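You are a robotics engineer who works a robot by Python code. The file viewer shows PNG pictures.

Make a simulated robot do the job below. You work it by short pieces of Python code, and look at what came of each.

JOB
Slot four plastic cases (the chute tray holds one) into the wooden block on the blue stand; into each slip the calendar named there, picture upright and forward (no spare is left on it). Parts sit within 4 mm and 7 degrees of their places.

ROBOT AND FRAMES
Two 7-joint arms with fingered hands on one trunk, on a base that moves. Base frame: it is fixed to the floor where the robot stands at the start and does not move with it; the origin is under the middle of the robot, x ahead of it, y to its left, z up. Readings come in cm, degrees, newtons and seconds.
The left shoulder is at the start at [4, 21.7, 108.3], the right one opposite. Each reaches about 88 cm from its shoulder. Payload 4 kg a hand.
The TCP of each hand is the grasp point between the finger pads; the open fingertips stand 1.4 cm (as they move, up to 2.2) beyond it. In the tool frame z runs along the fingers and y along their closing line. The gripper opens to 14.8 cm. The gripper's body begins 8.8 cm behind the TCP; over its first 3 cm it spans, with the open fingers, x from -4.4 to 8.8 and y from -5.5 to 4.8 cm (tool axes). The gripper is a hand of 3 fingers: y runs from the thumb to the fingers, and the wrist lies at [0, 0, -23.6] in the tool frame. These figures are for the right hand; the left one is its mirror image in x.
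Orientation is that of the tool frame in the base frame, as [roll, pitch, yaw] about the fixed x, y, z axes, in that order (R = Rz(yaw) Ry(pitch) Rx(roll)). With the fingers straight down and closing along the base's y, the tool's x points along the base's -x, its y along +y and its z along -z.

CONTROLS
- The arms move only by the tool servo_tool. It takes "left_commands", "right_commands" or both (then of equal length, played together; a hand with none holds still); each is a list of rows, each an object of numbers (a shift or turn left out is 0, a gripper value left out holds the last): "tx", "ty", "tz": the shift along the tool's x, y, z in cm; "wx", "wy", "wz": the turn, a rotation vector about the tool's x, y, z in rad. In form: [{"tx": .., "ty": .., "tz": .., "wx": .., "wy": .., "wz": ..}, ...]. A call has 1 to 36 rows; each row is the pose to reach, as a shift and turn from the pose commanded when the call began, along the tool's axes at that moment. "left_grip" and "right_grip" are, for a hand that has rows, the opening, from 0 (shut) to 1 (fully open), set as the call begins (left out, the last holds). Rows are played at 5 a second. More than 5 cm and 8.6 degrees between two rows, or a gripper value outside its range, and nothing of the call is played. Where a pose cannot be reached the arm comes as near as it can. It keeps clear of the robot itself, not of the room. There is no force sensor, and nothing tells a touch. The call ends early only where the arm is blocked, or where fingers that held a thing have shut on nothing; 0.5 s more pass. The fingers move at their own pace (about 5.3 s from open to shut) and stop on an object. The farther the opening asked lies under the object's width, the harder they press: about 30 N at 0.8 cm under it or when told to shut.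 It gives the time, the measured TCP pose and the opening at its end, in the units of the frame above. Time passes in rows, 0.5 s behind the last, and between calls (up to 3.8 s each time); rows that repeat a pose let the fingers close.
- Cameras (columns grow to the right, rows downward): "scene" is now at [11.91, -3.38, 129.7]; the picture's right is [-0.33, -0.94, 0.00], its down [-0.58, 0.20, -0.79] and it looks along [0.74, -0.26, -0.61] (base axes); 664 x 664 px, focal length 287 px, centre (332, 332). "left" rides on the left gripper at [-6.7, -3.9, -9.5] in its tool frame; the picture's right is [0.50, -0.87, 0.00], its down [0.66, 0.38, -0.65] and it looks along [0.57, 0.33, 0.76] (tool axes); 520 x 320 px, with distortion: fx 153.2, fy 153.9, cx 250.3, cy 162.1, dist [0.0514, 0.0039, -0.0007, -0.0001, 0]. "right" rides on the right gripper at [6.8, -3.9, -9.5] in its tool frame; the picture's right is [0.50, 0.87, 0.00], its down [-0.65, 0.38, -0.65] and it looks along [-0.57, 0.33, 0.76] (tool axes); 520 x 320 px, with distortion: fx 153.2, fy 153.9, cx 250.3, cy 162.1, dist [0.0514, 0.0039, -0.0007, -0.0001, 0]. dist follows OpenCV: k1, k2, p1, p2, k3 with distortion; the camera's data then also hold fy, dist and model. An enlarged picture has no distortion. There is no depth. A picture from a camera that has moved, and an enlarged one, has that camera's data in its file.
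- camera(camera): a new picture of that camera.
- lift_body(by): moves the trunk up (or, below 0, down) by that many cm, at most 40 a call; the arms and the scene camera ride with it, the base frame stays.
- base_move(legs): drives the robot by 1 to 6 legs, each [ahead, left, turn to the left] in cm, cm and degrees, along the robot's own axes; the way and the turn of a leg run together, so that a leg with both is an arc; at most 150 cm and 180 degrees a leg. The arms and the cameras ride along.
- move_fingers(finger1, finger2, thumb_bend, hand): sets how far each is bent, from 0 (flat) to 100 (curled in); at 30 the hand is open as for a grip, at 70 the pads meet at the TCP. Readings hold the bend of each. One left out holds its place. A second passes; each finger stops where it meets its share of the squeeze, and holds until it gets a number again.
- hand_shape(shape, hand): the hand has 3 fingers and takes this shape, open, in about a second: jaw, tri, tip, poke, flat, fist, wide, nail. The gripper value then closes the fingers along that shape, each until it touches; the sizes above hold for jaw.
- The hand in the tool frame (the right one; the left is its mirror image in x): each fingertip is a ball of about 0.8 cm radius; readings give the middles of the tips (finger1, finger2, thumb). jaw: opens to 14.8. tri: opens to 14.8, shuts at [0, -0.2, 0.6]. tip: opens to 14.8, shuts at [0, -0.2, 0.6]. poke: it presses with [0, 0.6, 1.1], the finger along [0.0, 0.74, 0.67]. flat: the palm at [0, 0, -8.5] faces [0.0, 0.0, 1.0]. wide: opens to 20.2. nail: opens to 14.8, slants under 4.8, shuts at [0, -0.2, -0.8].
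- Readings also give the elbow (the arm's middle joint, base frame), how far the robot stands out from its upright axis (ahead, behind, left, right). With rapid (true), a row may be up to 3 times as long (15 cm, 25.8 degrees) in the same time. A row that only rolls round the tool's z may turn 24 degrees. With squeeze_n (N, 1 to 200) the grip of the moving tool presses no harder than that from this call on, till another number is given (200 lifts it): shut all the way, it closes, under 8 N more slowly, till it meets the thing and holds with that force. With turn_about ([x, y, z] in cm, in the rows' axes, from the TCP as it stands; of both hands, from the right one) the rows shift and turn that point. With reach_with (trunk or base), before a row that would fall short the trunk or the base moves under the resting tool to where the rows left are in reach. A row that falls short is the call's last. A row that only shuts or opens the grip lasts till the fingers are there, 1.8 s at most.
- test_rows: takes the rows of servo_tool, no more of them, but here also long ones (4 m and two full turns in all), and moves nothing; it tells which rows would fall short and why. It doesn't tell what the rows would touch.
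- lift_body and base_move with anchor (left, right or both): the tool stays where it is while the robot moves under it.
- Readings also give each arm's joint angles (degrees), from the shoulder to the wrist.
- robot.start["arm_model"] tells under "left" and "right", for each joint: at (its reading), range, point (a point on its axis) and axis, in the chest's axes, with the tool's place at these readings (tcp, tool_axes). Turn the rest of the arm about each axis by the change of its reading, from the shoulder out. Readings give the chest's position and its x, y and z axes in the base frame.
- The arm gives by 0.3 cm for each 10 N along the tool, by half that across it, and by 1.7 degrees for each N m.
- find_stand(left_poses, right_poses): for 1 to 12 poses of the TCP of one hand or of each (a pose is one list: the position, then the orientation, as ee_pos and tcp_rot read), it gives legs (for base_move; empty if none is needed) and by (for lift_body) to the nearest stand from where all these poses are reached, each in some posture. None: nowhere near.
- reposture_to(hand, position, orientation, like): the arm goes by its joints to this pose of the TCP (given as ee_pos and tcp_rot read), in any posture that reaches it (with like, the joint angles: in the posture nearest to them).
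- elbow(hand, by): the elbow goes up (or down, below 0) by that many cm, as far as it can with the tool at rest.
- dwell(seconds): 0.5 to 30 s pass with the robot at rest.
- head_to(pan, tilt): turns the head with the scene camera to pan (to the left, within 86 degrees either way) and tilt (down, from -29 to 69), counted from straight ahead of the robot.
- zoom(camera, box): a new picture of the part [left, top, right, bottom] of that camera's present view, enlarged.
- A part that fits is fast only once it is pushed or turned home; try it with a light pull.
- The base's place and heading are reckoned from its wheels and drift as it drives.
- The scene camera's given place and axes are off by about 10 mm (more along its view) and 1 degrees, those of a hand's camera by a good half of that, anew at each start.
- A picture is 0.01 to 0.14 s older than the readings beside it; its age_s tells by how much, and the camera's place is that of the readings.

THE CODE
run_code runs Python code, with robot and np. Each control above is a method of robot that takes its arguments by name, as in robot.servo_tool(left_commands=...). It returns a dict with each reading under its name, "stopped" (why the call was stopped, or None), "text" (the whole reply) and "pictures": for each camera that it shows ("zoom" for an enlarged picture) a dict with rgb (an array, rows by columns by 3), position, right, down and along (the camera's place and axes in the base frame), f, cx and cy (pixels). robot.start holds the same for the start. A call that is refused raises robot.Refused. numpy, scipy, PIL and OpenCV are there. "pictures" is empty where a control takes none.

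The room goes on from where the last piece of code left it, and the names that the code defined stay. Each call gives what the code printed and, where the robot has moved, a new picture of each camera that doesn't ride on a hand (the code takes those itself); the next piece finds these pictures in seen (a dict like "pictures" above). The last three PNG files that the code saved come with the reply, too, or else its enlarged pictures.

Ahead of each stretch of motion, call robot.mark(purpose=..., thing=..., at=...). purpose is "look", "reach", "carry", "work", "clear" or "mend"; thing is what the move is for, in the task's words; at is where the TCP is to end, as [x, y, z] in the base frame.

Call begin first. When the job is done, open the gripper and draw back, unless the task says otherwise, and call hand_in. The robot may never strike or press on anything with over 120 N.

Request:
begin()

```text
The code runs in /workdir/runs/start0.
t: 0.0
left_ee_pos: [45.06, -4.49, 99.11]
left_tcp_rot: [180.0, -0.1, 180.0]
left_grip_width: 14.78
left_shape: jaw
left_bend: [30.0, 30.0, 30.0]
left_fingertips: [[-7.05, 4.11, 0.61], [7.07, 4.06, 0.51], [-0.02, -8.22, 0.65]]
left_joint angles: [115.0, 6.2, -97.0, 89.3, -98.2, 104.6, -42.1]
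left_elbow: [37.18, 22.48, 123.4]
right_ee_pos: [38.25, -46.11, 108.33]
right_tcp_rot: [179.9, -0.1, -180.0]
right_grip_width: 14.76
right_shape: jaw
right_bend: [30.0, 30.0, 30.0]
right_fingertips: [[7.1, 4.1, 0.57], [-7.06, 4.11, 0.59], [0.06, -8.14, 0.58]]
right_joint angles: [115.3, -8.6, 76.5, 96.2, 16.1, 129.4, -50.4]
right_elbow: [36.42, -19.24, 124.65]
trunk travel left (down, up): [-25.3, 25.3]
robot x, y, heading: [-0.32, 0.07, -0.1]
stands out: [54.5, 27.6, 28.6, 55.2]
chest position: [0.39, -0.14, 108.2]
chest axes: [[1.0, 0.0, -0.0047], [0.0, 1.0, 0.001], [0.0047, -0.001, 1.0]]
head pan, tilt: [-19.2, 37.6]
at 0 s; pictures: scene
```

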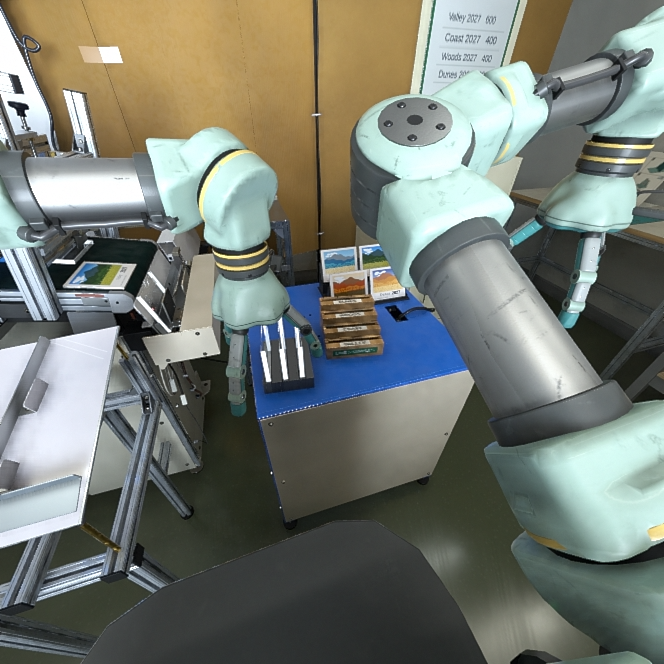

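```python
from PIL import Image
import json
print(robot.start.keys())
print(robot.start['arm_model'])
p=robot.start['pictures']['scene']
print({k:v for k,v in p.items() if k!='rgb'})
def sv(p,name): Image.fromarray(p['rgb']).save(name)
z=robot.zoom(camera='scene',box=[240,220,440,420]); print(z['text']); Z0=z['pictures']['zoom']; sv(Z0,'a.png')
z=robot.zoom(camera='scene',box=[305,235,415,345]); Z1=z['pictures']['zoom']; sv(Z1,'b.png')
z=robot.zoom(camera='scene',box=[0,220,330,550]); Z2=z['pictures']['zoom']; sv(Z2,'c.png')
```

```text
dict_keys(['stopped', 'text', 't', 'left_ee_pos', 'left_tcp_rot', 'left_grip_width', 'left_shape', 'left_bend', 'left_fingertips', 'left_joint angles', 'left_elbow', 'right_ee_pos', 'right_tcp_rot', 'right_grip_width', 'right_shape', 'right_bend', 'right_fingertips', 'right_joint angles', 'right_elbow', 'trunk travel left (down, up)', 'robot x, y, heading', 'stands out', 'chest position', 'chest axes', 'head pan, tilt', 'pictures', 'arm_model'])
{'left': {'at': [114.95, 6.16, -97.0, 89.29, -98.23, 104.6, -42.06], 'range': [[-66.0, 170.0], [-23.0, 147.0], [-147.0, 147.0], [2.0, 144.0], [-164.0, 164.0], [-164.0, 164.0], [-172.0, 172.0]], 'point': [[3.5, 14.75, 0.08], [3.5, 21.77, 0.08], [13.35, 22.95, 4.72], [36.79, 22.73, 15.35], [40.91, 14.33, 16.11], [43.92, -4.28, 15.0], [43.97, -4.29, 9.5]], 'axis': [[0.0, -1.0, 0.001], [-0.4261, 0.0009, 0.9047], [-0.8995, -0.1077, -0.4235], [0.4111, 0.1203, -0.9036], [-0.1595, 0.9855, 0.0587], [0.6385, 0.5808, 0.5049], [-0.0084, 0.0011, 1.0]], 'slides': [False, False, False, False, False, False, False], 'tcp': [44.12, -4.31, -8.57], 'tool_axes': [[-1.0, -0.0002, -0.0084], [-0.0002, 1.0, -0.0011], [0.0084, -0.0011, -1.0]]}, 'right': {'at': [115.29, -8.59, 76.54, 96.18, 16.15, 129.38, -50.36], 'range':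 [[-66.0, 170.0], [-23.0, 147.0], [-147.0, 147.0], [2.0, 144.0], [-164.0, 164.0], [-164.0, 164.0], [-172.0, 172.0]], 'point': [[3.49, -14.53, 0.11], [3.49, -21.55, 0.12], [13.27, -19.91, 4.79], [36.17, -18.97, 16.52], [38.26, -27.47, 19.89], [37.02, -45.83, 24.16], [37.07, -45.83, 18.66]], 'axis': [[0.0, -1.0, 0.001], [0.4314, -0.0009, -0.9022], [0.8921, 0.1498, 0.4264], [0.4509, -0.231, -0.8622], [-0.0656, -0.9719, 0.2261], [0.5566, -0.6673, -0.4949], [0.0083, -0.0011, -1.0]], 'slides': [False, False, False, False, False, False, False], 'tcp': [37.22, -45.85, 0.59], 'tool_axes': [[-1.0, 0.0, -0.0083], [0.0, 1.0, -0.0011], [0.0083, -0.0011, -1.0]]}}
{'position': array([ 11.91,  -3.38, 129.7 ]), 'right': array([-3.292e-01, -9.442e-01,  6.000e-04]), 'down': array([-0.5803,  0.2019, -0.789 ]), 'along': array([ 0.7449, -0.2601, -0.6144]), 'f': 287.3, 'cx': 332.0, 'cy': 332.0, 'age_s': 0.019}
3.32 times; it has an f, cx and cy of its own
at 0 s; pictures: a.png, b.png, c.png
```

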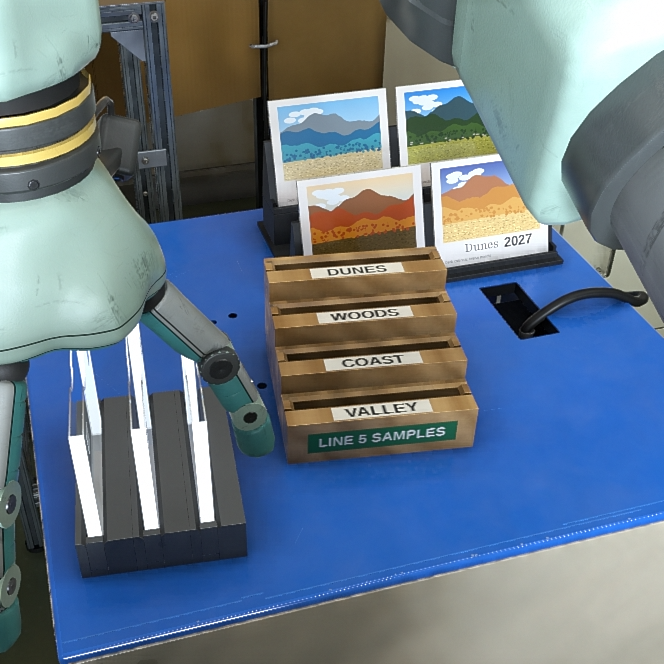

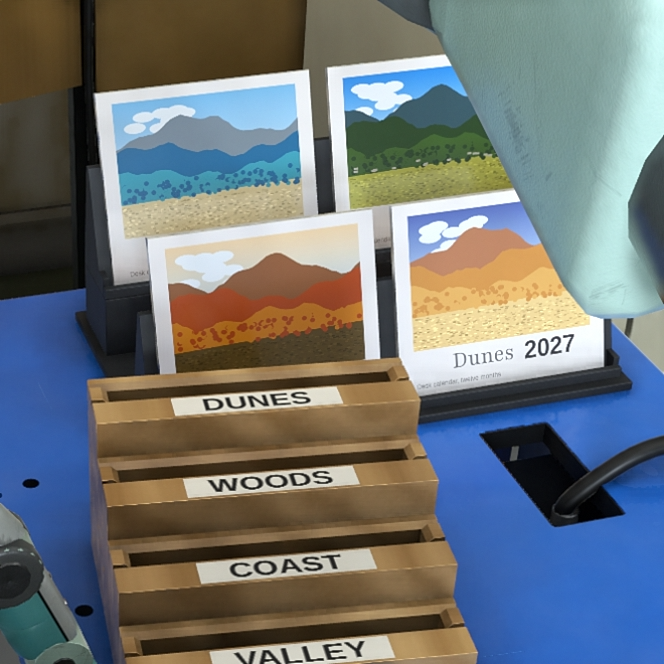

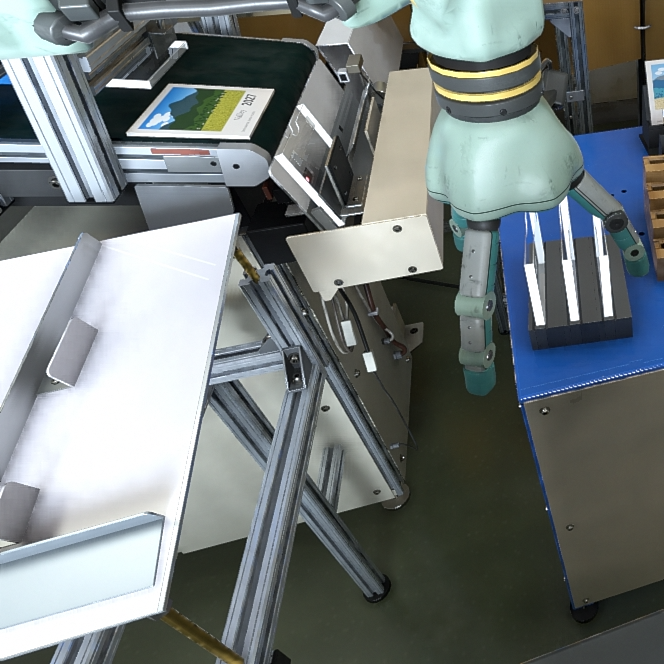

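```python
z=robot.zoom(camera='scene',box=[110,240,220,350]); Z3=z['pictures']['zoom']; sv(Z3,'a.png')
L0=robot.camera(camera='left')['pictures']['left']; R0=robot.camera(camera='right')['pictures']['right']
def sv2(p,name,s=2):
    im=Image.fromarray(p['rgb']); im.resize((im.width*s,im.height*s),Image.LANCZOS).save(name)
sv2(L0,'b.png'); sv2(R0,'c.png')
print({k:v for k,v in L0.items() if k!='rgb'})
print({k:v for k,v in R0.items() if k!='rgb'})
print({k:v for k,v in Z3.items() if k!='rgb'})
```

```text
{'position': array([ 51.83,  -8.29, 108.66]), 'right': array([-4.999e-01, -8.660e-01, -6.000e-04]), 'down': array([-0.6541,  0.3771,  0.6558]), 'along': array([-0.5677,  0.3283, -0.755 ]), 'f': 153.2, 'cx': 250.3, 'cy': 162.1, 'fy': 153.9, 'dist': array([ 0.0514,  0.0039, -0.0007, -0.0001,  0.    ]), 'model': 'radial', 'age_s': 0.033}
{'position': array([ 31.53, -49.94, 117.56]), 'right': array([-0.5009,  0.8655,  0.0018]), 'down': array([0.6557, 0.3782, 0.6536]), 'along': array([ 0.5649,  0.3286, -0.7569]), 'f': 153.2, 'cx': 250.3, 'cy': 162.1, 'fy': 153.9, 'dist': array([ 0.0514,  0.0039, -0.0007, -0.0001,  0.    ]), 'model': 'radial', 'age_s': 0.032}
{'position': array([ 11.91,  -3.38, 129.7 ]), 'right': array([-3.292e-01, -9.442e-01,  6.000e-04]), 'down': array([-0.5803,  0.2019, -0.789 ]), 'along': array([ 0.7449, -0.2601, -0.6144]), 'f': 1734.0, 'cx': 1340.1, 'cy': 555.3, 'age_s': 0.019}
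at 0 s; pictures: a.png, b.png, c.png
```

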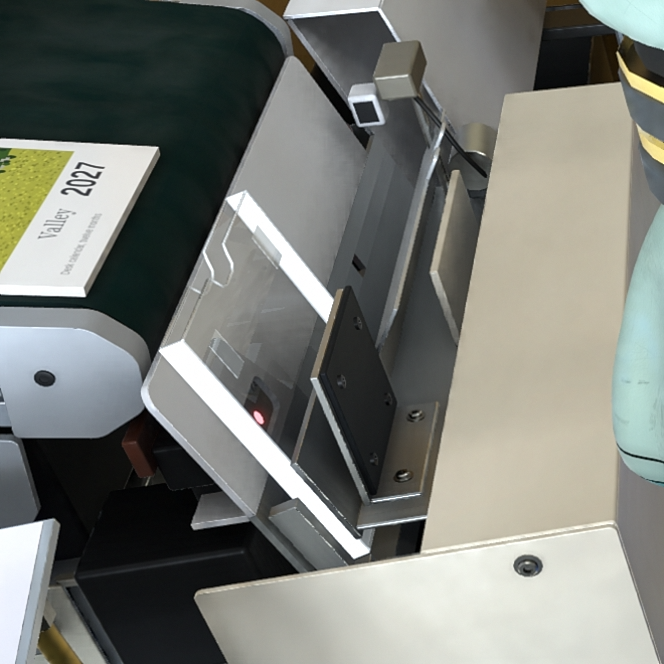

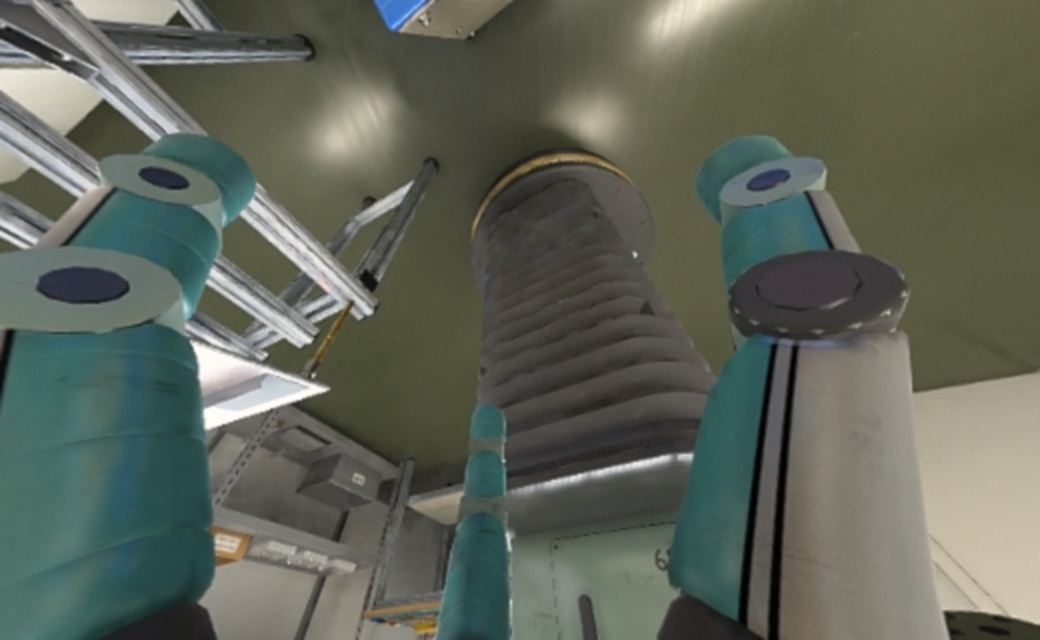

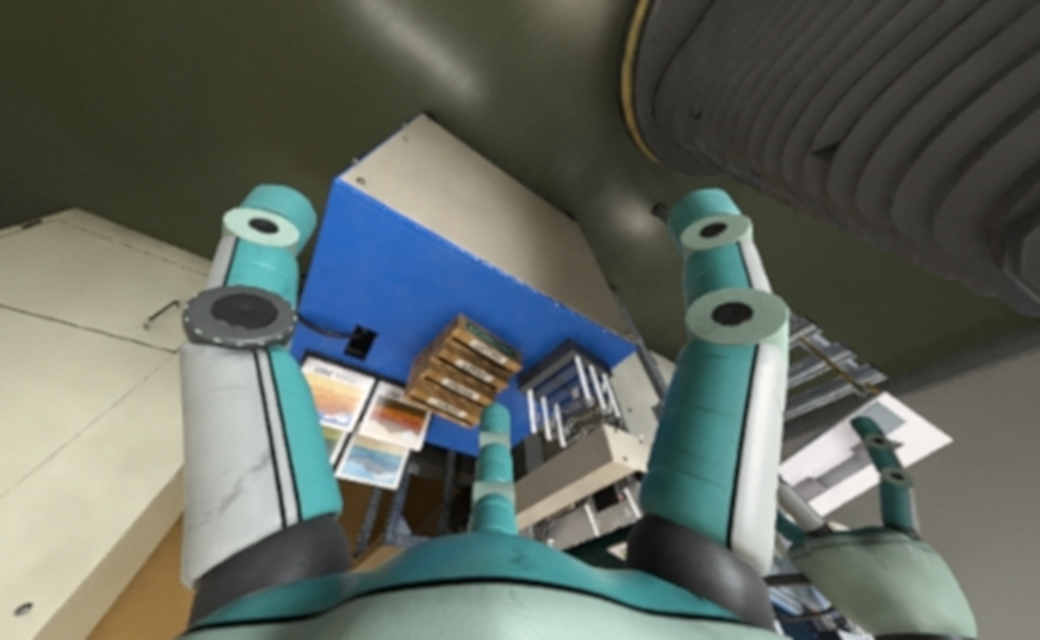

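```python
import cv2
from scipy.spatial.transform import Rotation as Rot
def ray(p,u,v):
    fy=p.get('fy',p['f'])
    if p.get('dist') is not None and 'dist' in p:
        K=np.array([[p['f'],0,p['cx']],[0,fy,p['cy']],[0,0,1]])
        x,y=cv2.undistortPoints(np.array([[[u,v]]],float),K,np.array(p['dist'],float))[0,0]
    else:
        x=(u-p['cx'])/p['f']; y=(v-p['cy'])/fy
    d=np.array(p['right'])*x+np.array(p['down'])*y+np.array(p['along'])
    return np.array(p['position'],float),d/np.linalg.norm(d)
def proj(p,X):
    X=np.atleast_2d(np.array(X,float))-p['position']
    c=np.stack([X@p['right'],X@p['down'],X@p['along']],1)
    fy=p.get('fy',p['f'])
    K=np.array([[p['f'],0,p['cx']],[0,fy,p['cy']],[0,0,1]])
    d=np.array(p['dist'],float) if p.get('dist') is not None else np.zeros(5)
    return cv2.projectPoints(c,np.zeros(3),np.zeros(3),K,d)[0][:,0]
def tri(*obs):
    A=np.zeros((3,3));b=np.zeros(3);rs=[]
    for p,u,v in obs:
        o,d=ray(p,u,v);M=np.eye(3)-np.outer(d,d);A+=M;b+=M@o;rs.append((o,M))
    X=np.linalg.solve(A,b)
    return X,[float(np.linalg.norm(M@(X-o))) for o,M in rs]
def onz(p,u,v,z):
    o,d=ray(p,u,v);return o+d*(z-o[2])/d[2]
np.set_printoptions(precision=2,suppress=True,linewidth=150)
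RZ0=robot.zoom(camera='right',box=[190,145,280,225])['pictures']['zoom']; sv2(RZ0,'a.png')
RZ1=robot.zoom(camera='right',box=[245,155,335,235])['pictures']['zoom']; sv2(RZ1,'b.png')
RZ2=robot.zoom(camera='right',box=[140,165,230,255])['pictures']['zoom']; sv2(RZ2,'c.png')
for z in (RZ0,RZ1,RZ2): print(z['rgb'].shape,{k:v for k,v in z.items() if k!='rgb'})
```

```text
(321, 520, 3) {'position': array([ 31.53, -49.94, 117.56]), 'right': array([-0.5 ,  0.87,  0.  ]), 'down': array([0.66, 0.38, 0.65]), 'along': array([ 0.56,  0.33, -0.76]), 'f': 621.9, 'cx': 321.0, 'cy': 68.8, 'age_s': 0.032}
(321, 520, 3) {'position': array([ 31.53, -49.94, 117.56]), 'right': array([-0.5 ,  0.87,  0.  ]), 'down': array([0.66, 0.38, 0.65]), 'along': array([ 0.56,  0.33, -0.76]), 'f': 623.7, 'cx': 100.9, 'cy': 28.5, 'age_s': 0.032}
(321, 520, 3) {'position': array([ 31.53, -49.94, 117.56]), 'right': array([-0.5 ,  0.87,  0.  ]), 'down': array([0.66, 0.38, 0.65]), 'along': array([ 0.56,  0.33, -0.76]), 'f': 559.2, 'cx': 492.3, 'cy': -10.5, 'age_s': 0.032}
at 0 s; pictures: a.png, b.png, c.png
```

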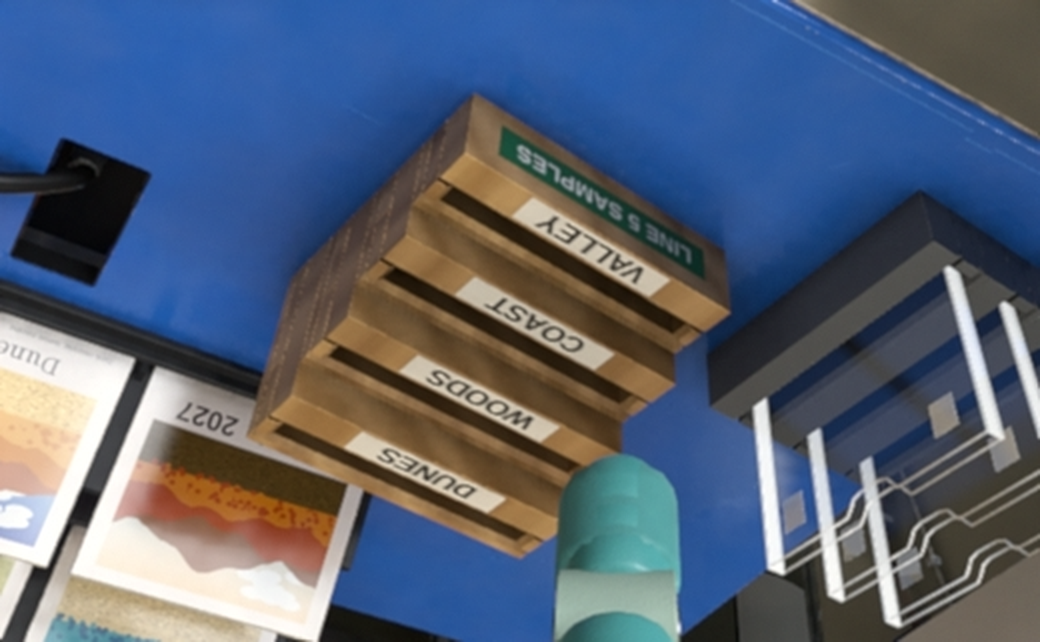

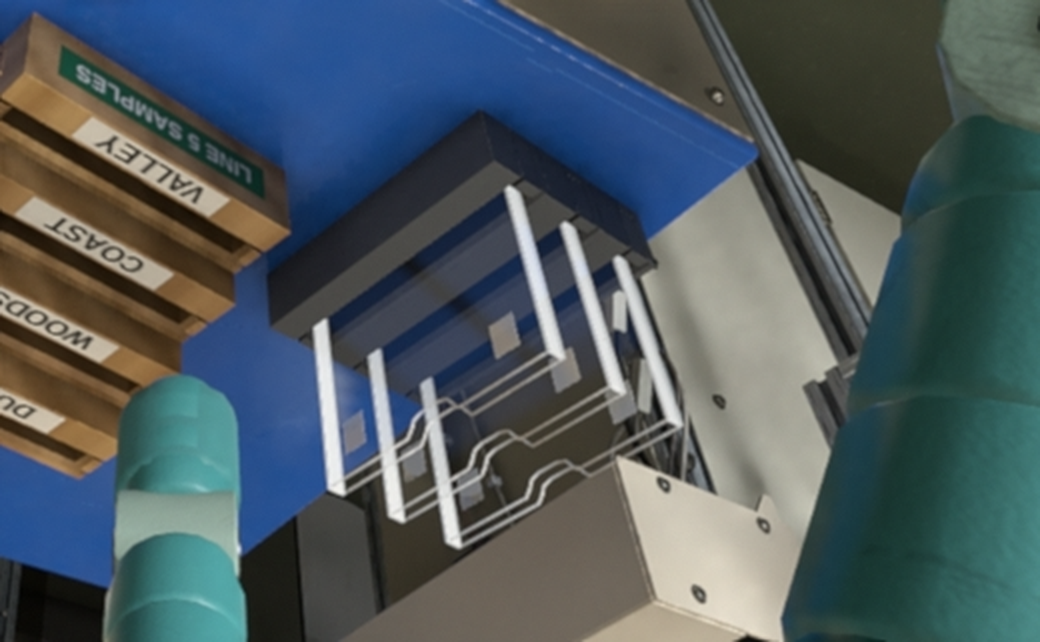

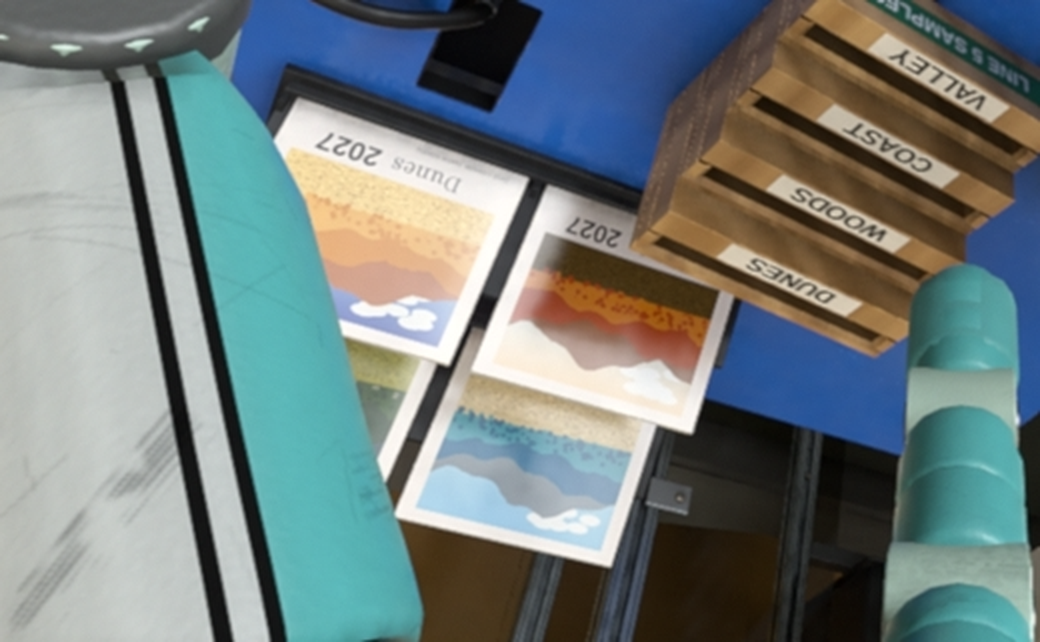

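```python
def h(p,u,v,s=2): return (p,(u+0.5)/s-0.5,(v+0.5)/s-0.5)
pts={'blk_bl':((Z0,289,463),h(RZ0,725,250)),'blk_br':((Z0,473,446),h(RZ0,476,93)),
'blk_tl':((Z0,285,411),h(RZ0,731,312)),'blk_tr':((Z0,479,396),h(RZ0,466,153)),
'blk_back_l':((Z0,264,258),h(RZ0,520,558)),'blk_back_r':((Z0,436,247),h(RZ0,248,436)),
'rack_br':((Z0,247,556),h(RZ1,482,111)),'rack_tr':((Z0,246,523),h(RZ1,494,161)),'rack_tl':((Z0,76,543),h(RZ1,655,263)),
'case3_top_near':((Z0,76,436),h(RZ1,678,423)),'case2_top_near':((Z0,139,431),h(RZ1,619,391)),'case1_top_near':((Z0,200,421),h(RZ1,556,358)),
'stand_fl':((Z0,58,660),h(RZ1,757,150)),
'aut_tl':((Z1,146,238),h(RZ2,693,434)),'aut_tr':((Z1,373,209),h(RZ2,472,371)),
'dunes_tl':((Z1,390,205),h(RZ2,449,365)),'coast_tl':((Z1,94,93),h(RZ2,611,567)),'coast_tr':((Z1,308,70),h(RZ2,395,517)),
'dunes_br':((Z1,605,367),h(RZ2,298,98)),
}
for k,o in pts.items(): print(k,*tri(*o))
```

```text
blk_bl [ 70.42 -22.29  71.61] [0.008284996467597758, 0.008284996467613508]
blk_br [ 66.79 -38.39  72.1 ] [0.11742354404199487, 0.11742354404199054]
blk_tl [ 70.62 -22.29  76.65] [0.6734942973582853, 0.6734942973582754]
blk_tr [ 66.65 -38.5   77.32] [0.4212628006942273, 0.42126280069426614]
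blk_back_l [ 86.86 -25.43  82.34] [0.24889564438595532, 0.24889564438597034]
blk_back_r [ 82.94 -41.51  82.7 ] [0.17411579974138347, 0.17411579974139932]
rack_br [ 61.87 -15.81  71.29] [0.16767789350989465, 0.16767789350987697]
rack_tr [ 61.86 -15.91  74.98] [0.09479947184864897, 0.09479947184865244]
rack_tl [64.19 -3.16 74.62] [0.11609391178208554, 0.11609391178206785]
case3_top_near [64.88 -4.7  84.47] [0.1338708589413522, 0.1338708589413294]
case2_top_near [64.14 -9.03 84.47] [0.008438375809702314, 0.008438375809739941]
case1_top_near [ 63.49 -13.37  84.66] [0.04343276560645477, 0.04343276560645249]
stand_fl [57.74 -0.17 70.05] [0.023544201915334736, 0.02354420191532457]
aut_tl [ 97.75 -32.35  84.05] [0.29865811717172364, 0.2986581171717537]
aut_tr [ 96.3  -45.91  84.41] [0.26612442530116287, 0.266124425301158]
dunes_tl [ 96.62 -47.17  84.29] [0.3020481427026139, 0.3020481427026299]
coast_tl [109.1  -32.87  88.16] [0.4015223001400022, 0.4015223001400462]
coast_tr [107.76 -46.4   88.4 ] [0.36813432707901295, 0.3681343270790196]
dunes_br [ 91.22 -60.26  74.  ] [0.06450601791757235, 0.06450601791754991]
at 0 s; pictures: none, as the robot has not moved
```

```python
S0=robot.start['pictures']['scene']
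print('stand fr',tri((S0,471,369),h(R0,337,178)))
print('stand feet',onz(S0,290,527,0),onz(S0,424,483,0))
print('table foot',onz(Z2,377,592,0),'conv foot',onz(Z2,395,500,0))
print('feet L',onz(*h(L0,306,48),0),onz(*h(L0,431,163),0),onz(*h(L0,367,202),0))
print('table corner near',tri((Z2,166,613),h(L0,328,388)), tri((Z2,166,613),h(R0,886,393)))
print('guard corner',tri((Z2,427,213),h(RZ1,655,600)),tri((Z2,443,268),h(RZ1,616,457)))
print('screws',tri((Z2,398,229),h(RZ1,699,594)),tri((Z2,412,270),h(RZ1,664,484)),tri((Z2,339,282),h(RZ1,764,525)))
z=robot.zoom(camera='right',box=[255,205,345,290])['pictures']['zoom']; RZ3=z; sv2(z,'a.png')
z=robot.zoom(camera='scene',box=[400,0,540,140])['pictures']['zoom']; sv(z,'b.png')
z=robot.zoom(camera='scene',box=[215,305,335,425])['pictures']['zoom']; Z4=z; sv(z,'c.png')
```

```text
stand fr (array([ 56.73, -64.22,  66.67]), [0.151835224640593, 0.15183522464060623])
stand feet [56.93 -1.69  0.  ] [ 54.07 -60.91   0.  ]
table foot [75.02 36.55  0.  ] conv foot [93.79 33.55  0.  ]
feet L [75.55 35.57  0.  ] [40.13 24.35  0.  ] [41.41 51.12  0.  ]
table corner near (array([36.54, 23.35, 86.15]), [0.25148576083773555, 0.25148576083774377]) (array([37.39, 23.99, 84.95]), [0.3345899141061453, 0.3345899141061321])
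guard corner (array([78.2 ,  6.21, 85.01]), [0.3343937233035885, 0.3343937233035721]) (array([78.14,  6.38, 75.86]), [0.13416114936207388, 0.13416114936208004])
screws (array([78.16, 10.12, 83.59]), [0.2013759678473463, 0.201375967847355]) (array([78.32, 10.26, 76.47]), [0.15262671691860902, 0.15262671691860347]) (array([78.79, 19.35, 76.56]), [0.21616387524082495, 0.21616387524081435])
at 0 s; pictures: a.png, b.png, c.png
```

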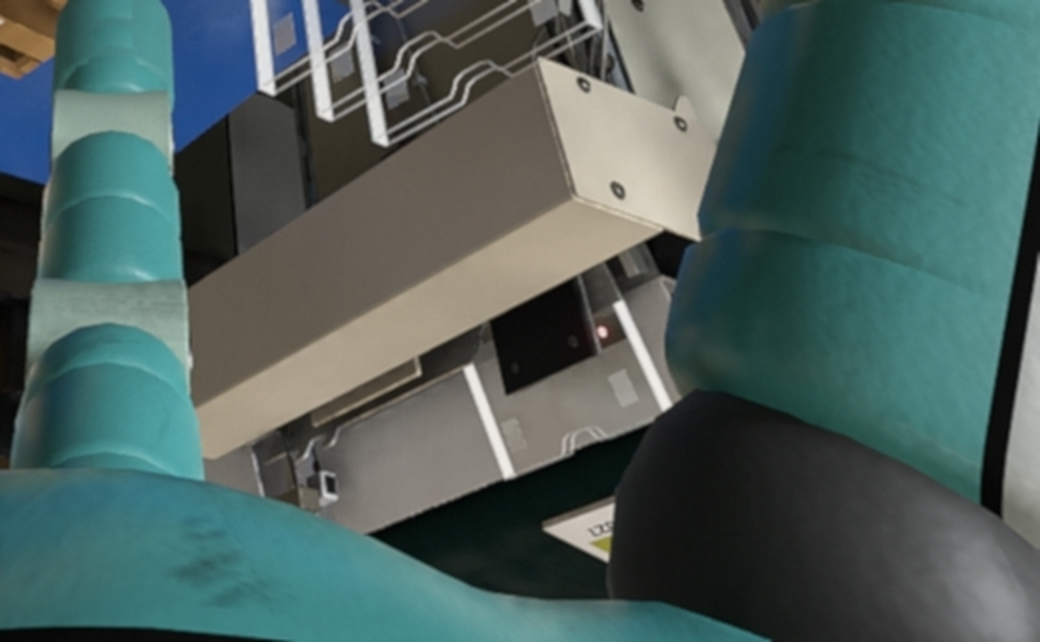

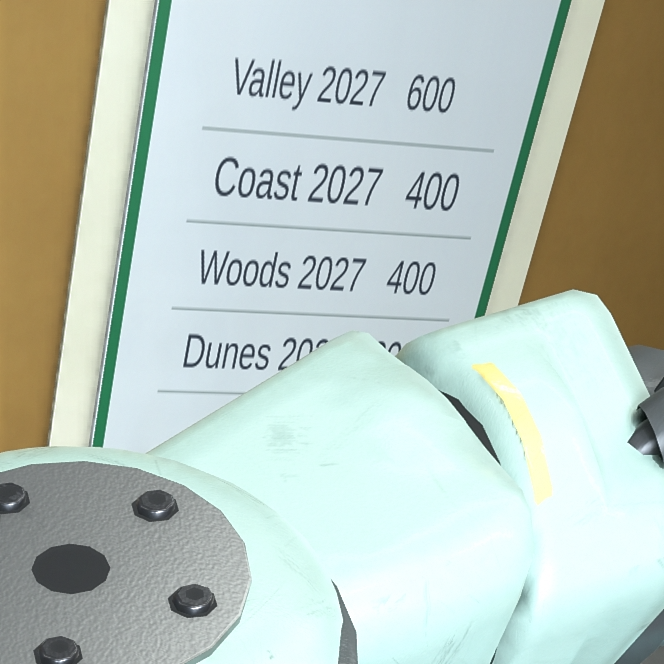

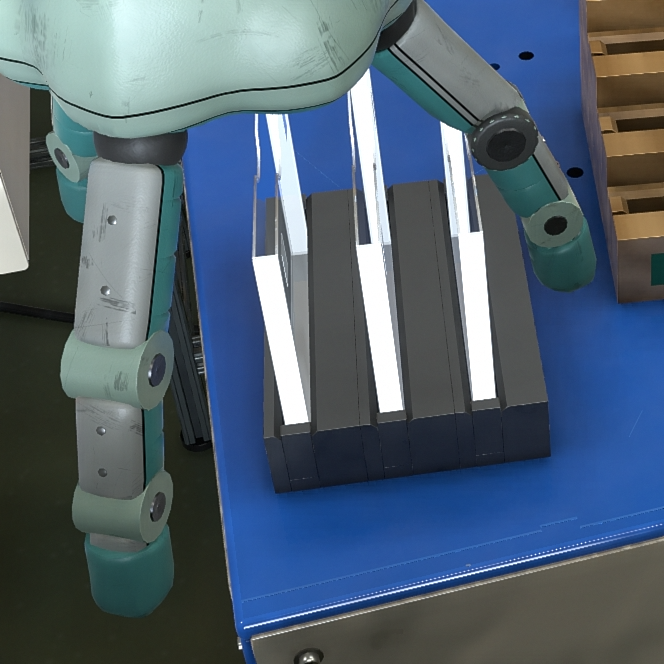

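```python
print('chute case far top front',tri((Z3,243,191),h(RZ3,503,480)),tri((Z3,228,198),h(RZ3,514,476)))
print('led',tri((Z3,259,416),h(RZ3,602,331)))
print('black plate top far',tri((Z3,347,287),h(RZ3,507,392)))
print('tab',tri((Z3,226,352),h(RZ3,624,387)),tri((Z3,268,247),h(RZ3,514,433)))
print('valley corner',tri((Z3,159,147),h(RZ3,544,523)))
def onx(p,u,v,x):
    o,d=ray(p,u,v);return o+d*(x-o[0])/d[0]
for x in (83,84,85):
  print(x,[onx(Z3,*q,x) for q in [(161,349),(183,341),(372,550),(348,560)]])
print('case tops far',tri((Z4,455,124),h(RZ1,337,493)),onz(*h(RZ1,337,493),84.6),onz(*h(RZ1,398,519),84.6),onz(*h(RZ1,455,546),84.6))
z=robot.zoom(camera='scene',box=[128,262,188,338])['pictures']['zoom']; Z5=z; sv2(z,'a.png')
z=robot.zoom(camera='right',box=[288,240,326,272])['pictures']['zoom']; RZ4=z; sv2(z,'b.png')
z=robot.zoom(camera='right',box=[260,178,312,226])['pictures']['zoom']; RZ5=z; sv2(z,'c.png')
```

```text
chute case far top front (array([104.38,  22.04,  90.7 ]), [0.3463143801265856, 0.3463143801265914]) (array([103.92,  22.68,  90.56]), [0.4224469369915384, 0.42244693699154534])
led (array([92.07, 21.8 , 84.92]), [0.38106933848543184, 0.3810693384854201])
black plate top far (array([98.  , 17.67, 87.75]), [0.4532608301469366, 0.4532608301469131])
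tab (array([91.54, 21.79, 88.61]), [0.4365998766824786, 0.43659987668245276]) (array([101.67,  21.25,  88.71]), [0.4491375336227494, 0.44913753362276204])
valley corner (array([104.05,  24.68,  93.28]), [0.6213905086401711, 0.6213905086401806])
83 [array([83.  , 21.14, 94.02]), array([83.  , 20.29, 94.21]), array([83.  , 16.98, 82.92]), array([83.  , 18.04, 82.63])]
84 [array([84.  , 21.48, 93.51]), array([84.  , 20.62, 93.71]), array([84.  , 17.26, 82.26]), array([84.  , 18.34, 81.97])]
85 [array([85.  , 21.83, 93.01]), array([85.  , 20.95, 93.22]), array([85.  , 17.55, 81.6 ]), array([85.  , 18.64, 81.31])]
case tops far (array([ 76.47, -15.36,  83.13]), [1.8890131243980182, 1.8890131243980275]) [ 77.66 -15.38  84.6 ] [ 78.2  -11.25  84.6 ] [78.95 -7.01 84.6 ]
at 0 s; pictures: a.png, b.png, c.png
```

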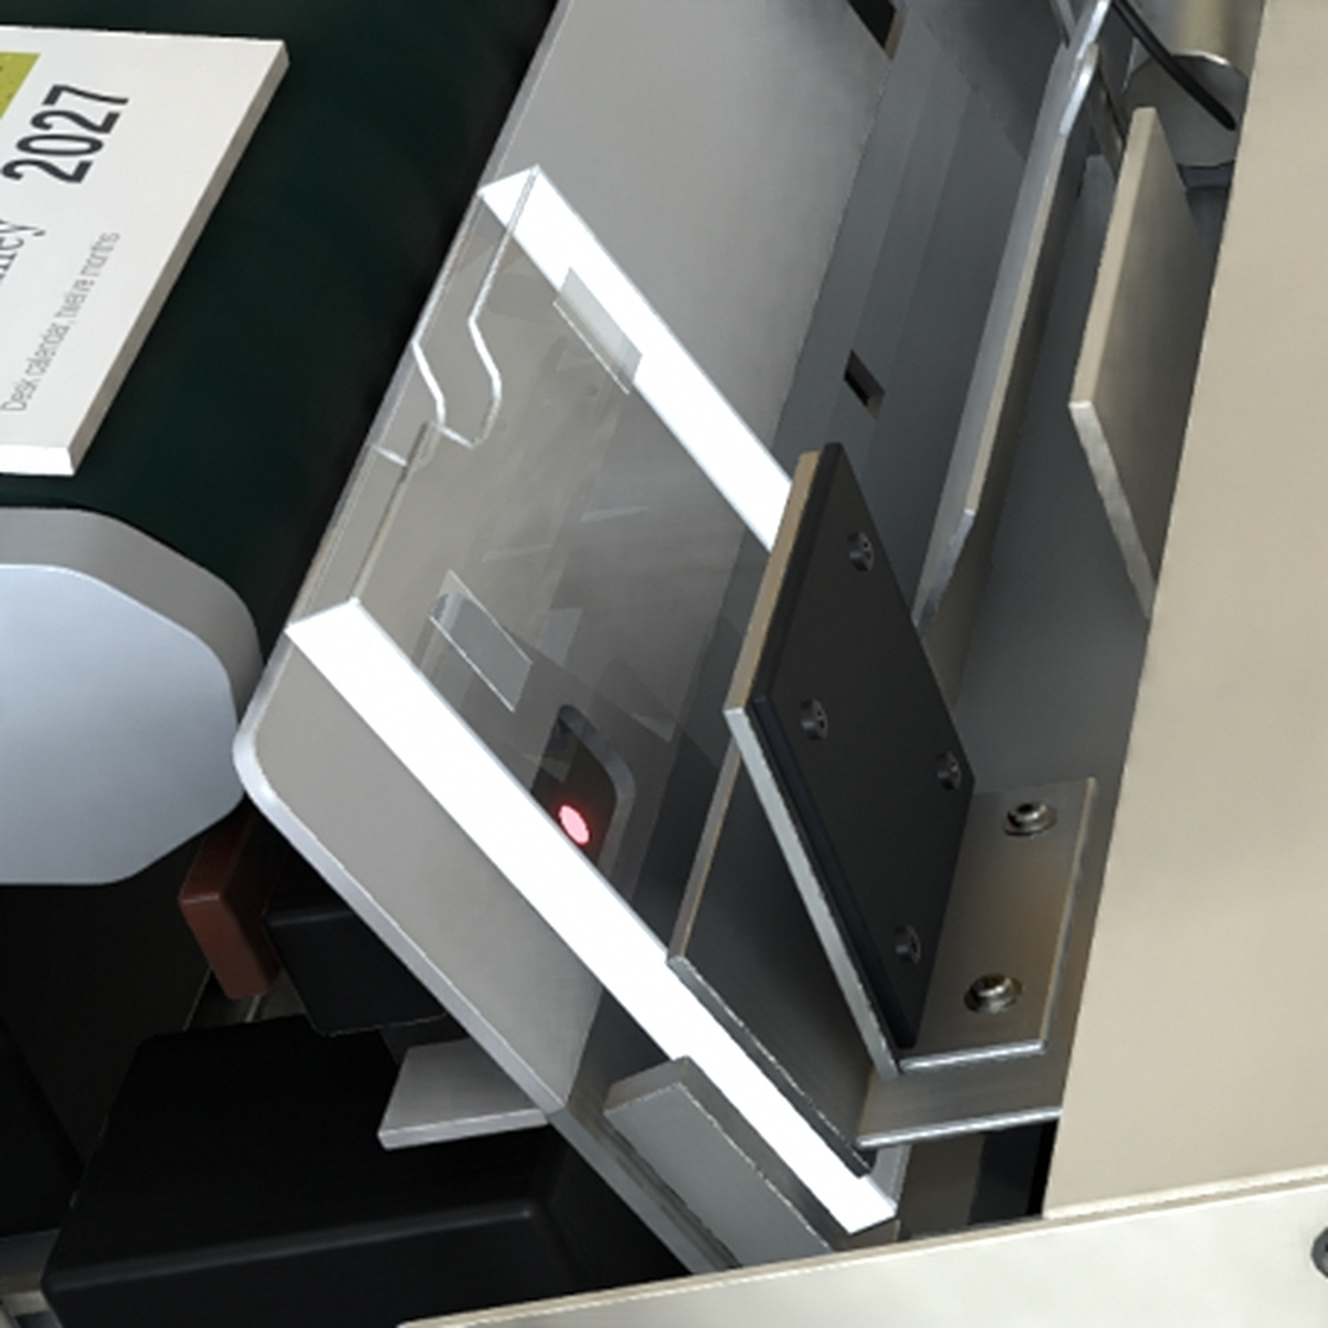

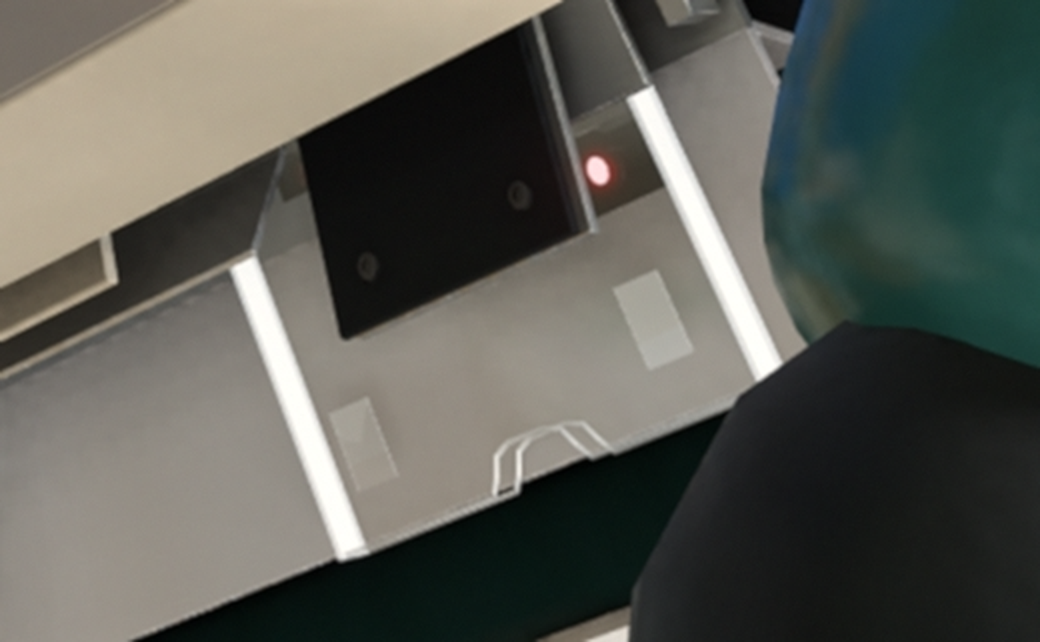

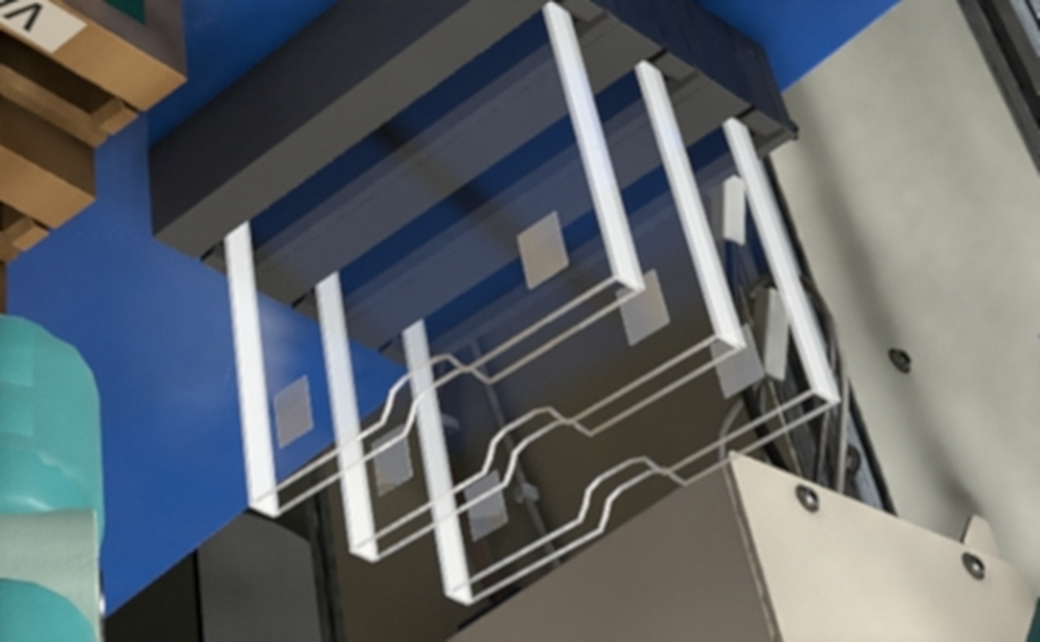

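```python
def ony(p,u,v,y):
    o,d=ray(p,u,v);return o+d*(y-o[1])/d[1]
print('cabinet',onz(*h(R0,78,208),0),onz(*h(R0,205,266),0),onz(*h(R0,2,229),0))
print('stand corners',onz(*h(R0,337,178),71.5),onz(*h(R0,302,310),71.5),onz(S0,471,369,71.5),onz(*h(RZ1,757,150),71.5),onz(Z0,160,222,71.5),onz(Z0,258,208,71.5),onz(Z0,553,232,71.5),onz(Z0,662,330,71.5))
print('table far corner',ony(Z2,241,214,23.5),tri((Z2,241,214),h(R0,952,438)))
print('post',[onx(Z2,95,200,x) for x in (80,85)])
z=robot.zoom(camera='scene',box=[484,150,664,420])['pictures']['zoom']; sv(z,'a.png')
z=robot.zoom(camera='scene',box=[200,260,340,430])['pictures']['zoom']; ZH=z; sv2(z,'b.png')
z=robot.zoom(camera='right',box=[380,180,500,320])['pictures']['zoom']; RZH=z; sv2(z,'c.png')
```

```text
cabinet [ 147.27 -156.12    0.  ] [ 153.18 -121.97    0.  ] [ 170.25 -178.06    0.  ]
stand corners [ 54.19 -62.89  71.5 ] [ 81.36 -63.92  71.5 ] [ 53.45 -59.56  71.5 ] [56.97 -1.67 71.5 ] [117.05 -20.92  71.5 ] [116.53 -33.5   71.5 ] [ 98.82 -65.81  71.5 ] [ 76.9  -65.84  71.5 ]
table far corner [73.9  23.5  92.54] (array([ 38.67,   7.6 , 105.39]), [7.384265069192705, 7.384265069192714])
post [array([80.  , 38.03, 93.67]), array([85.  , 41.07, 91.03])]
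at 0 s; pictures: a.png, b.png, c.png
```

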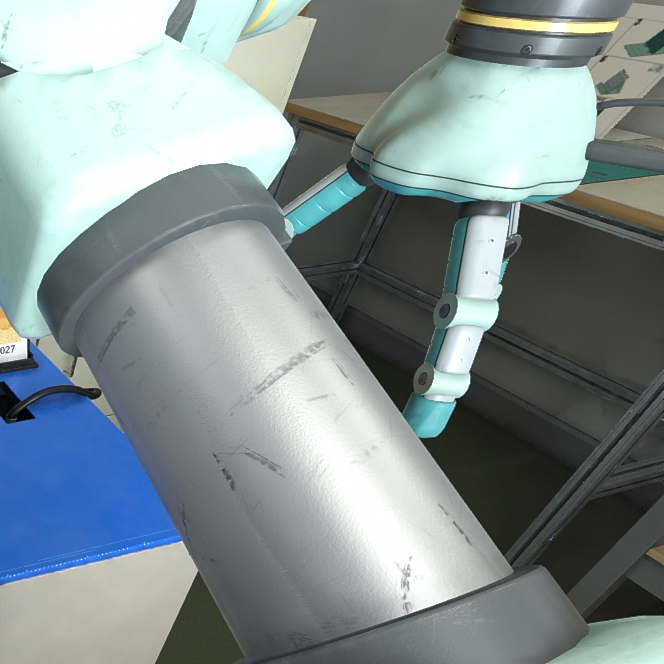

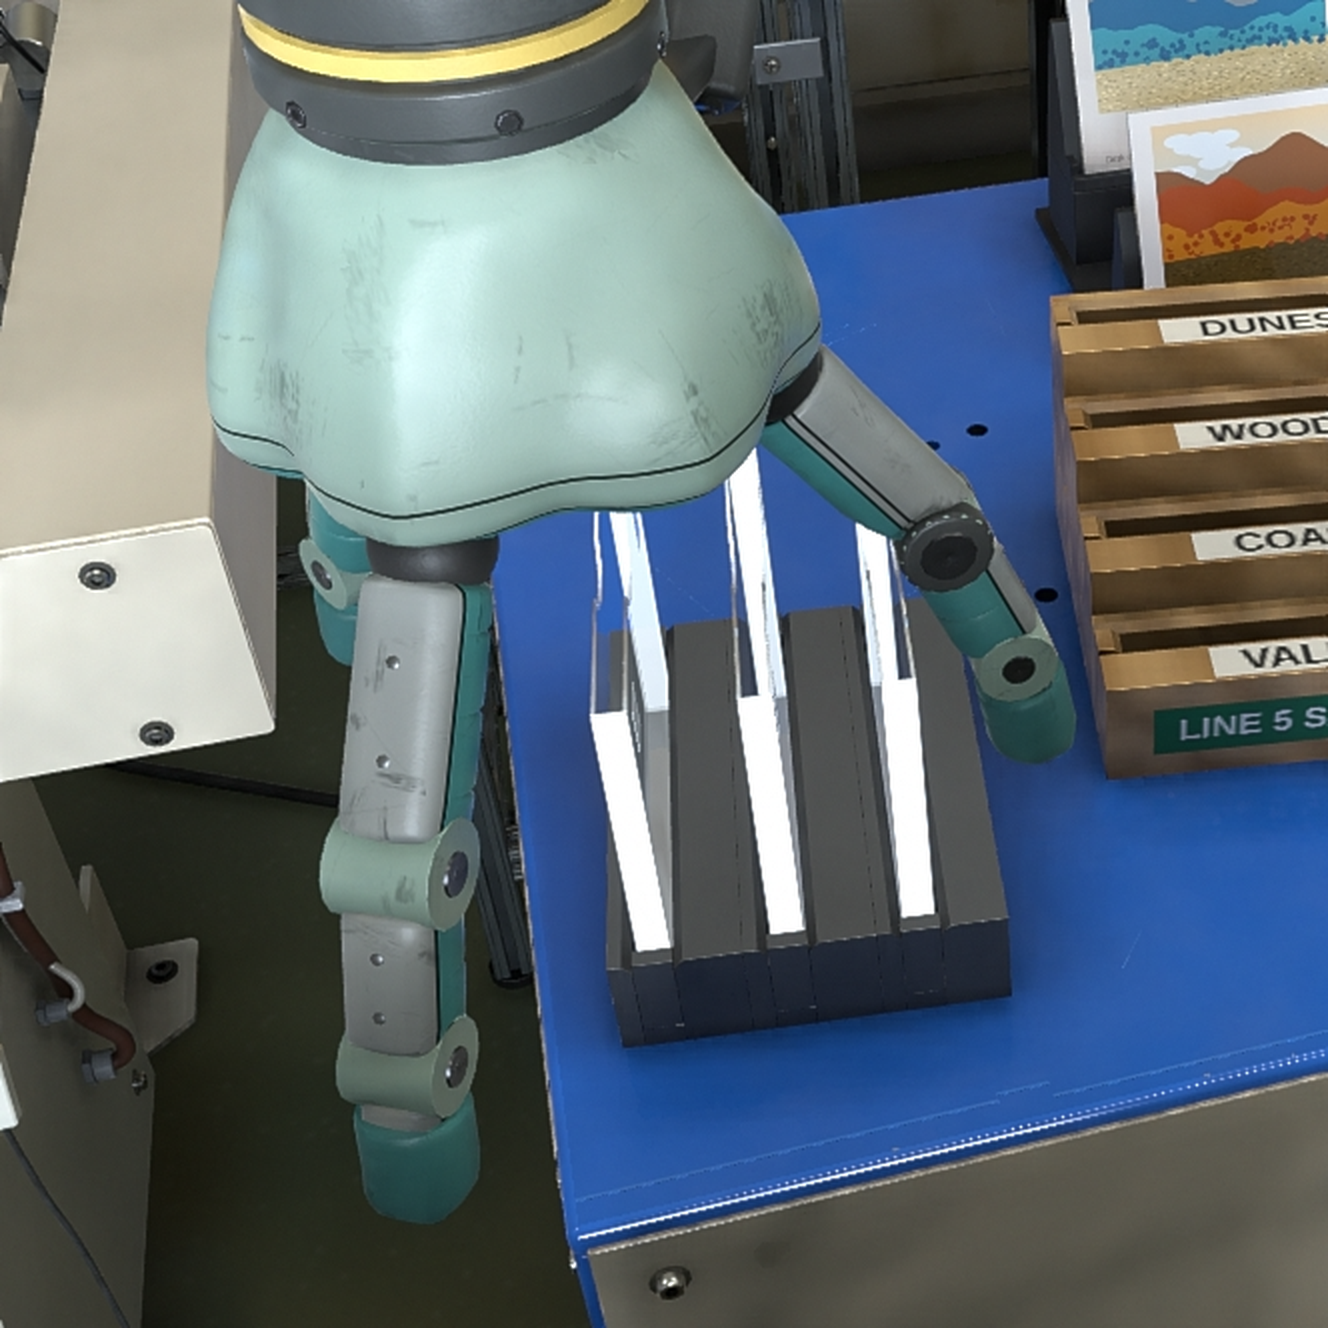

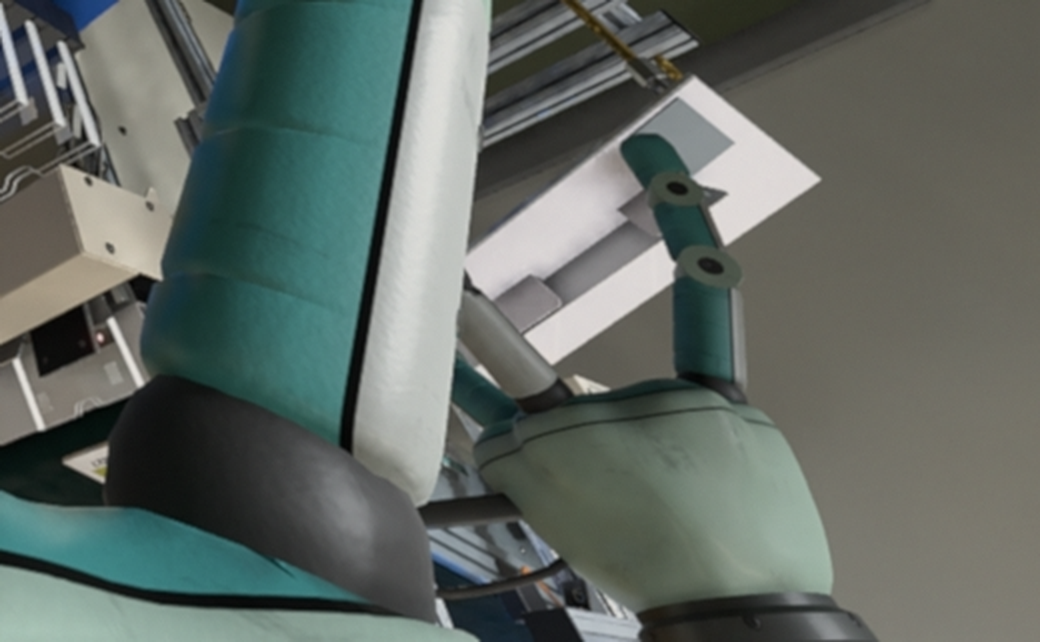

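```python
def RM(rpy): return Rot.from_euler('xyz',rpy,degrees=True).as_matrix()
def RPY(R): return Rot.from_matrix(R).as_euler('xyz',degrees=True)
st=robot.start
def pose(s,hand): return np.array(s[hand+'_ee_pos'],float),RM(s[hand+'_tcp_rot'])
pl,Rl=pose(st,'left')
for n,(u,v),x in [('knuckle',(955,556),44.0),('dip',(1018,668),44.05),('tip',(1030,715),45.06),('base',(785,385),45.06)]:
    print(n,Rl.T@(onx(*h(ZH,u,v),x)-pl))
for n,(u,v),x in [('knuckle',(808,288),46.15),('dip',(768,180),46.1)]:
    print(n,Rl.T@(onx(*h(L0,u,v),x)-pl))
AM=st['arm_model']
def fk(hand,q,allj=False):
    m=AM[hand];T=np.eye(4);P=[]
    for i in range(7):
        a=np.array(m['axis'][i]);a/=np.linalg.norm(a);p=np.array(m['point'][i])
        P.append(T[:3,:3]@p+T[:3,3])
        R=cv2.Rodrigues(a*np.radians(q[i]-m['at'][i]))[0];Ti=np.eye(4);Ti[:3,:3]=R;Ti[:3,3]=p-R@p;T=T@Ti
    p=T[:3,:3]@np.array(m['tcp'])+T[:3,3];R=T[:3,:3]@np.array(m['tool_axes']).T
    return (p,R,P) if allj else (p,R)
from scipy.optimize import least_squares
def ik(hand,p,R,q0,chest,w=0.002):
    cp,cR=chest;pc=cR.T@(np.array(p)-cp);Rc=cR.T@R;rg=np.array(AM[hand]['range']);q0=np.clip(q0,rg[:,0]+1.1,rg[:,1]-1.1)
    def f(q):
        a,B=fk(hand,q);return np.r_[a-pc,30*cv2.Rodrigues(B.T@Rc)[0].ravel(),w*(q-q0)]
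    r=least_squares(f,q0,bounds=(rg[:,0]+1,rg[:,1]-1));e=np.linalg.norm(r.fun[:6])
    return r.x,e,cp+cR@fk(hand,r.x,True)[2][3]
def chest_at(x,y,hd,dz=0):
    R=RM([0,0,hd]);return np.array([x,y,108.2+dz])+R@np.array([0.7,-0.2,0]),R
q=np.array(AM['left']['at']);q[3]=2;P=fk('left',q,True)[2];print(np.linalg.norm(P[5]-P[1]))
print({k:st[k] for k in st if k not in('text','pictures','arm_model')})
```

```text
knuckle [ 1.07 -6.31 -5.25]
dip [ 1.01 -7.42 -2.18]
tip [-0.   -7.89  0.03]
base [ 0.02 -3.72 -8.92]
knuckle [-1.08 -6.96 -4.7 ]
dip [-1.04 -8.45 -0.84]
64.38373168141638
{'stopped': None, 't': 0.0, 'left_ee_pos': [45.06, -4.49, 99.11], 'left_tcp_rot': [180.0, -0.1, 180.0], 'left_grip_width': 14.78, 'left_shape': 'jaw', 'left_bend': [30.0, 30.0, 30.0], 'left_fingertips': [[-7.05, 4.11, 0.61], [7.07, 4.06, 0.51], [-0.02, -8.22, 0.65]], 'left_joint angles': [115.0, 6.2, -97.0, 89.3, -98.2, 104.6, -42.1], 'left_elbow': [37.18, 22.48, 123.4], 'right_ee_pos': [38.25, -46.11, 108.33], 'right_tcp_rot': [179.9, -0.1, -180.0], 'right_grip_width': 14.76, 'right_shape': 'jaw', 'right_bend': [30.0, 30.0, 30.0], 'right_fingertips': [[7.1, 4.1, 0.57], [-7.06, 4.11, 0.59], [0.06, -8.14, 0.58]], 'right_joint angles': [115.3, -8.6, 76.5, 96.2, 16.1, 129.4, -50.4], 'right_elbow': [36.42, -19.24, 124.65], 'trunk travel left (down, up)': [-25.3, 25.3], 'robot x, y, heading': [-0.32, 0.07, -0.1], 'stands out': [54.5, 27.6, 28.6, 55.2], 'chest position': [0.39, -0.14, 108.2], 'chest axes': [[1.0, 0.0, -0.0047], [0.0, 1.0, 0.001], [0.0047, -0.001, 1.0]], 'head pan, tilt': [-19.2, 37.6]}
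at 0 s; pictures: none, as the robot has not moved
```

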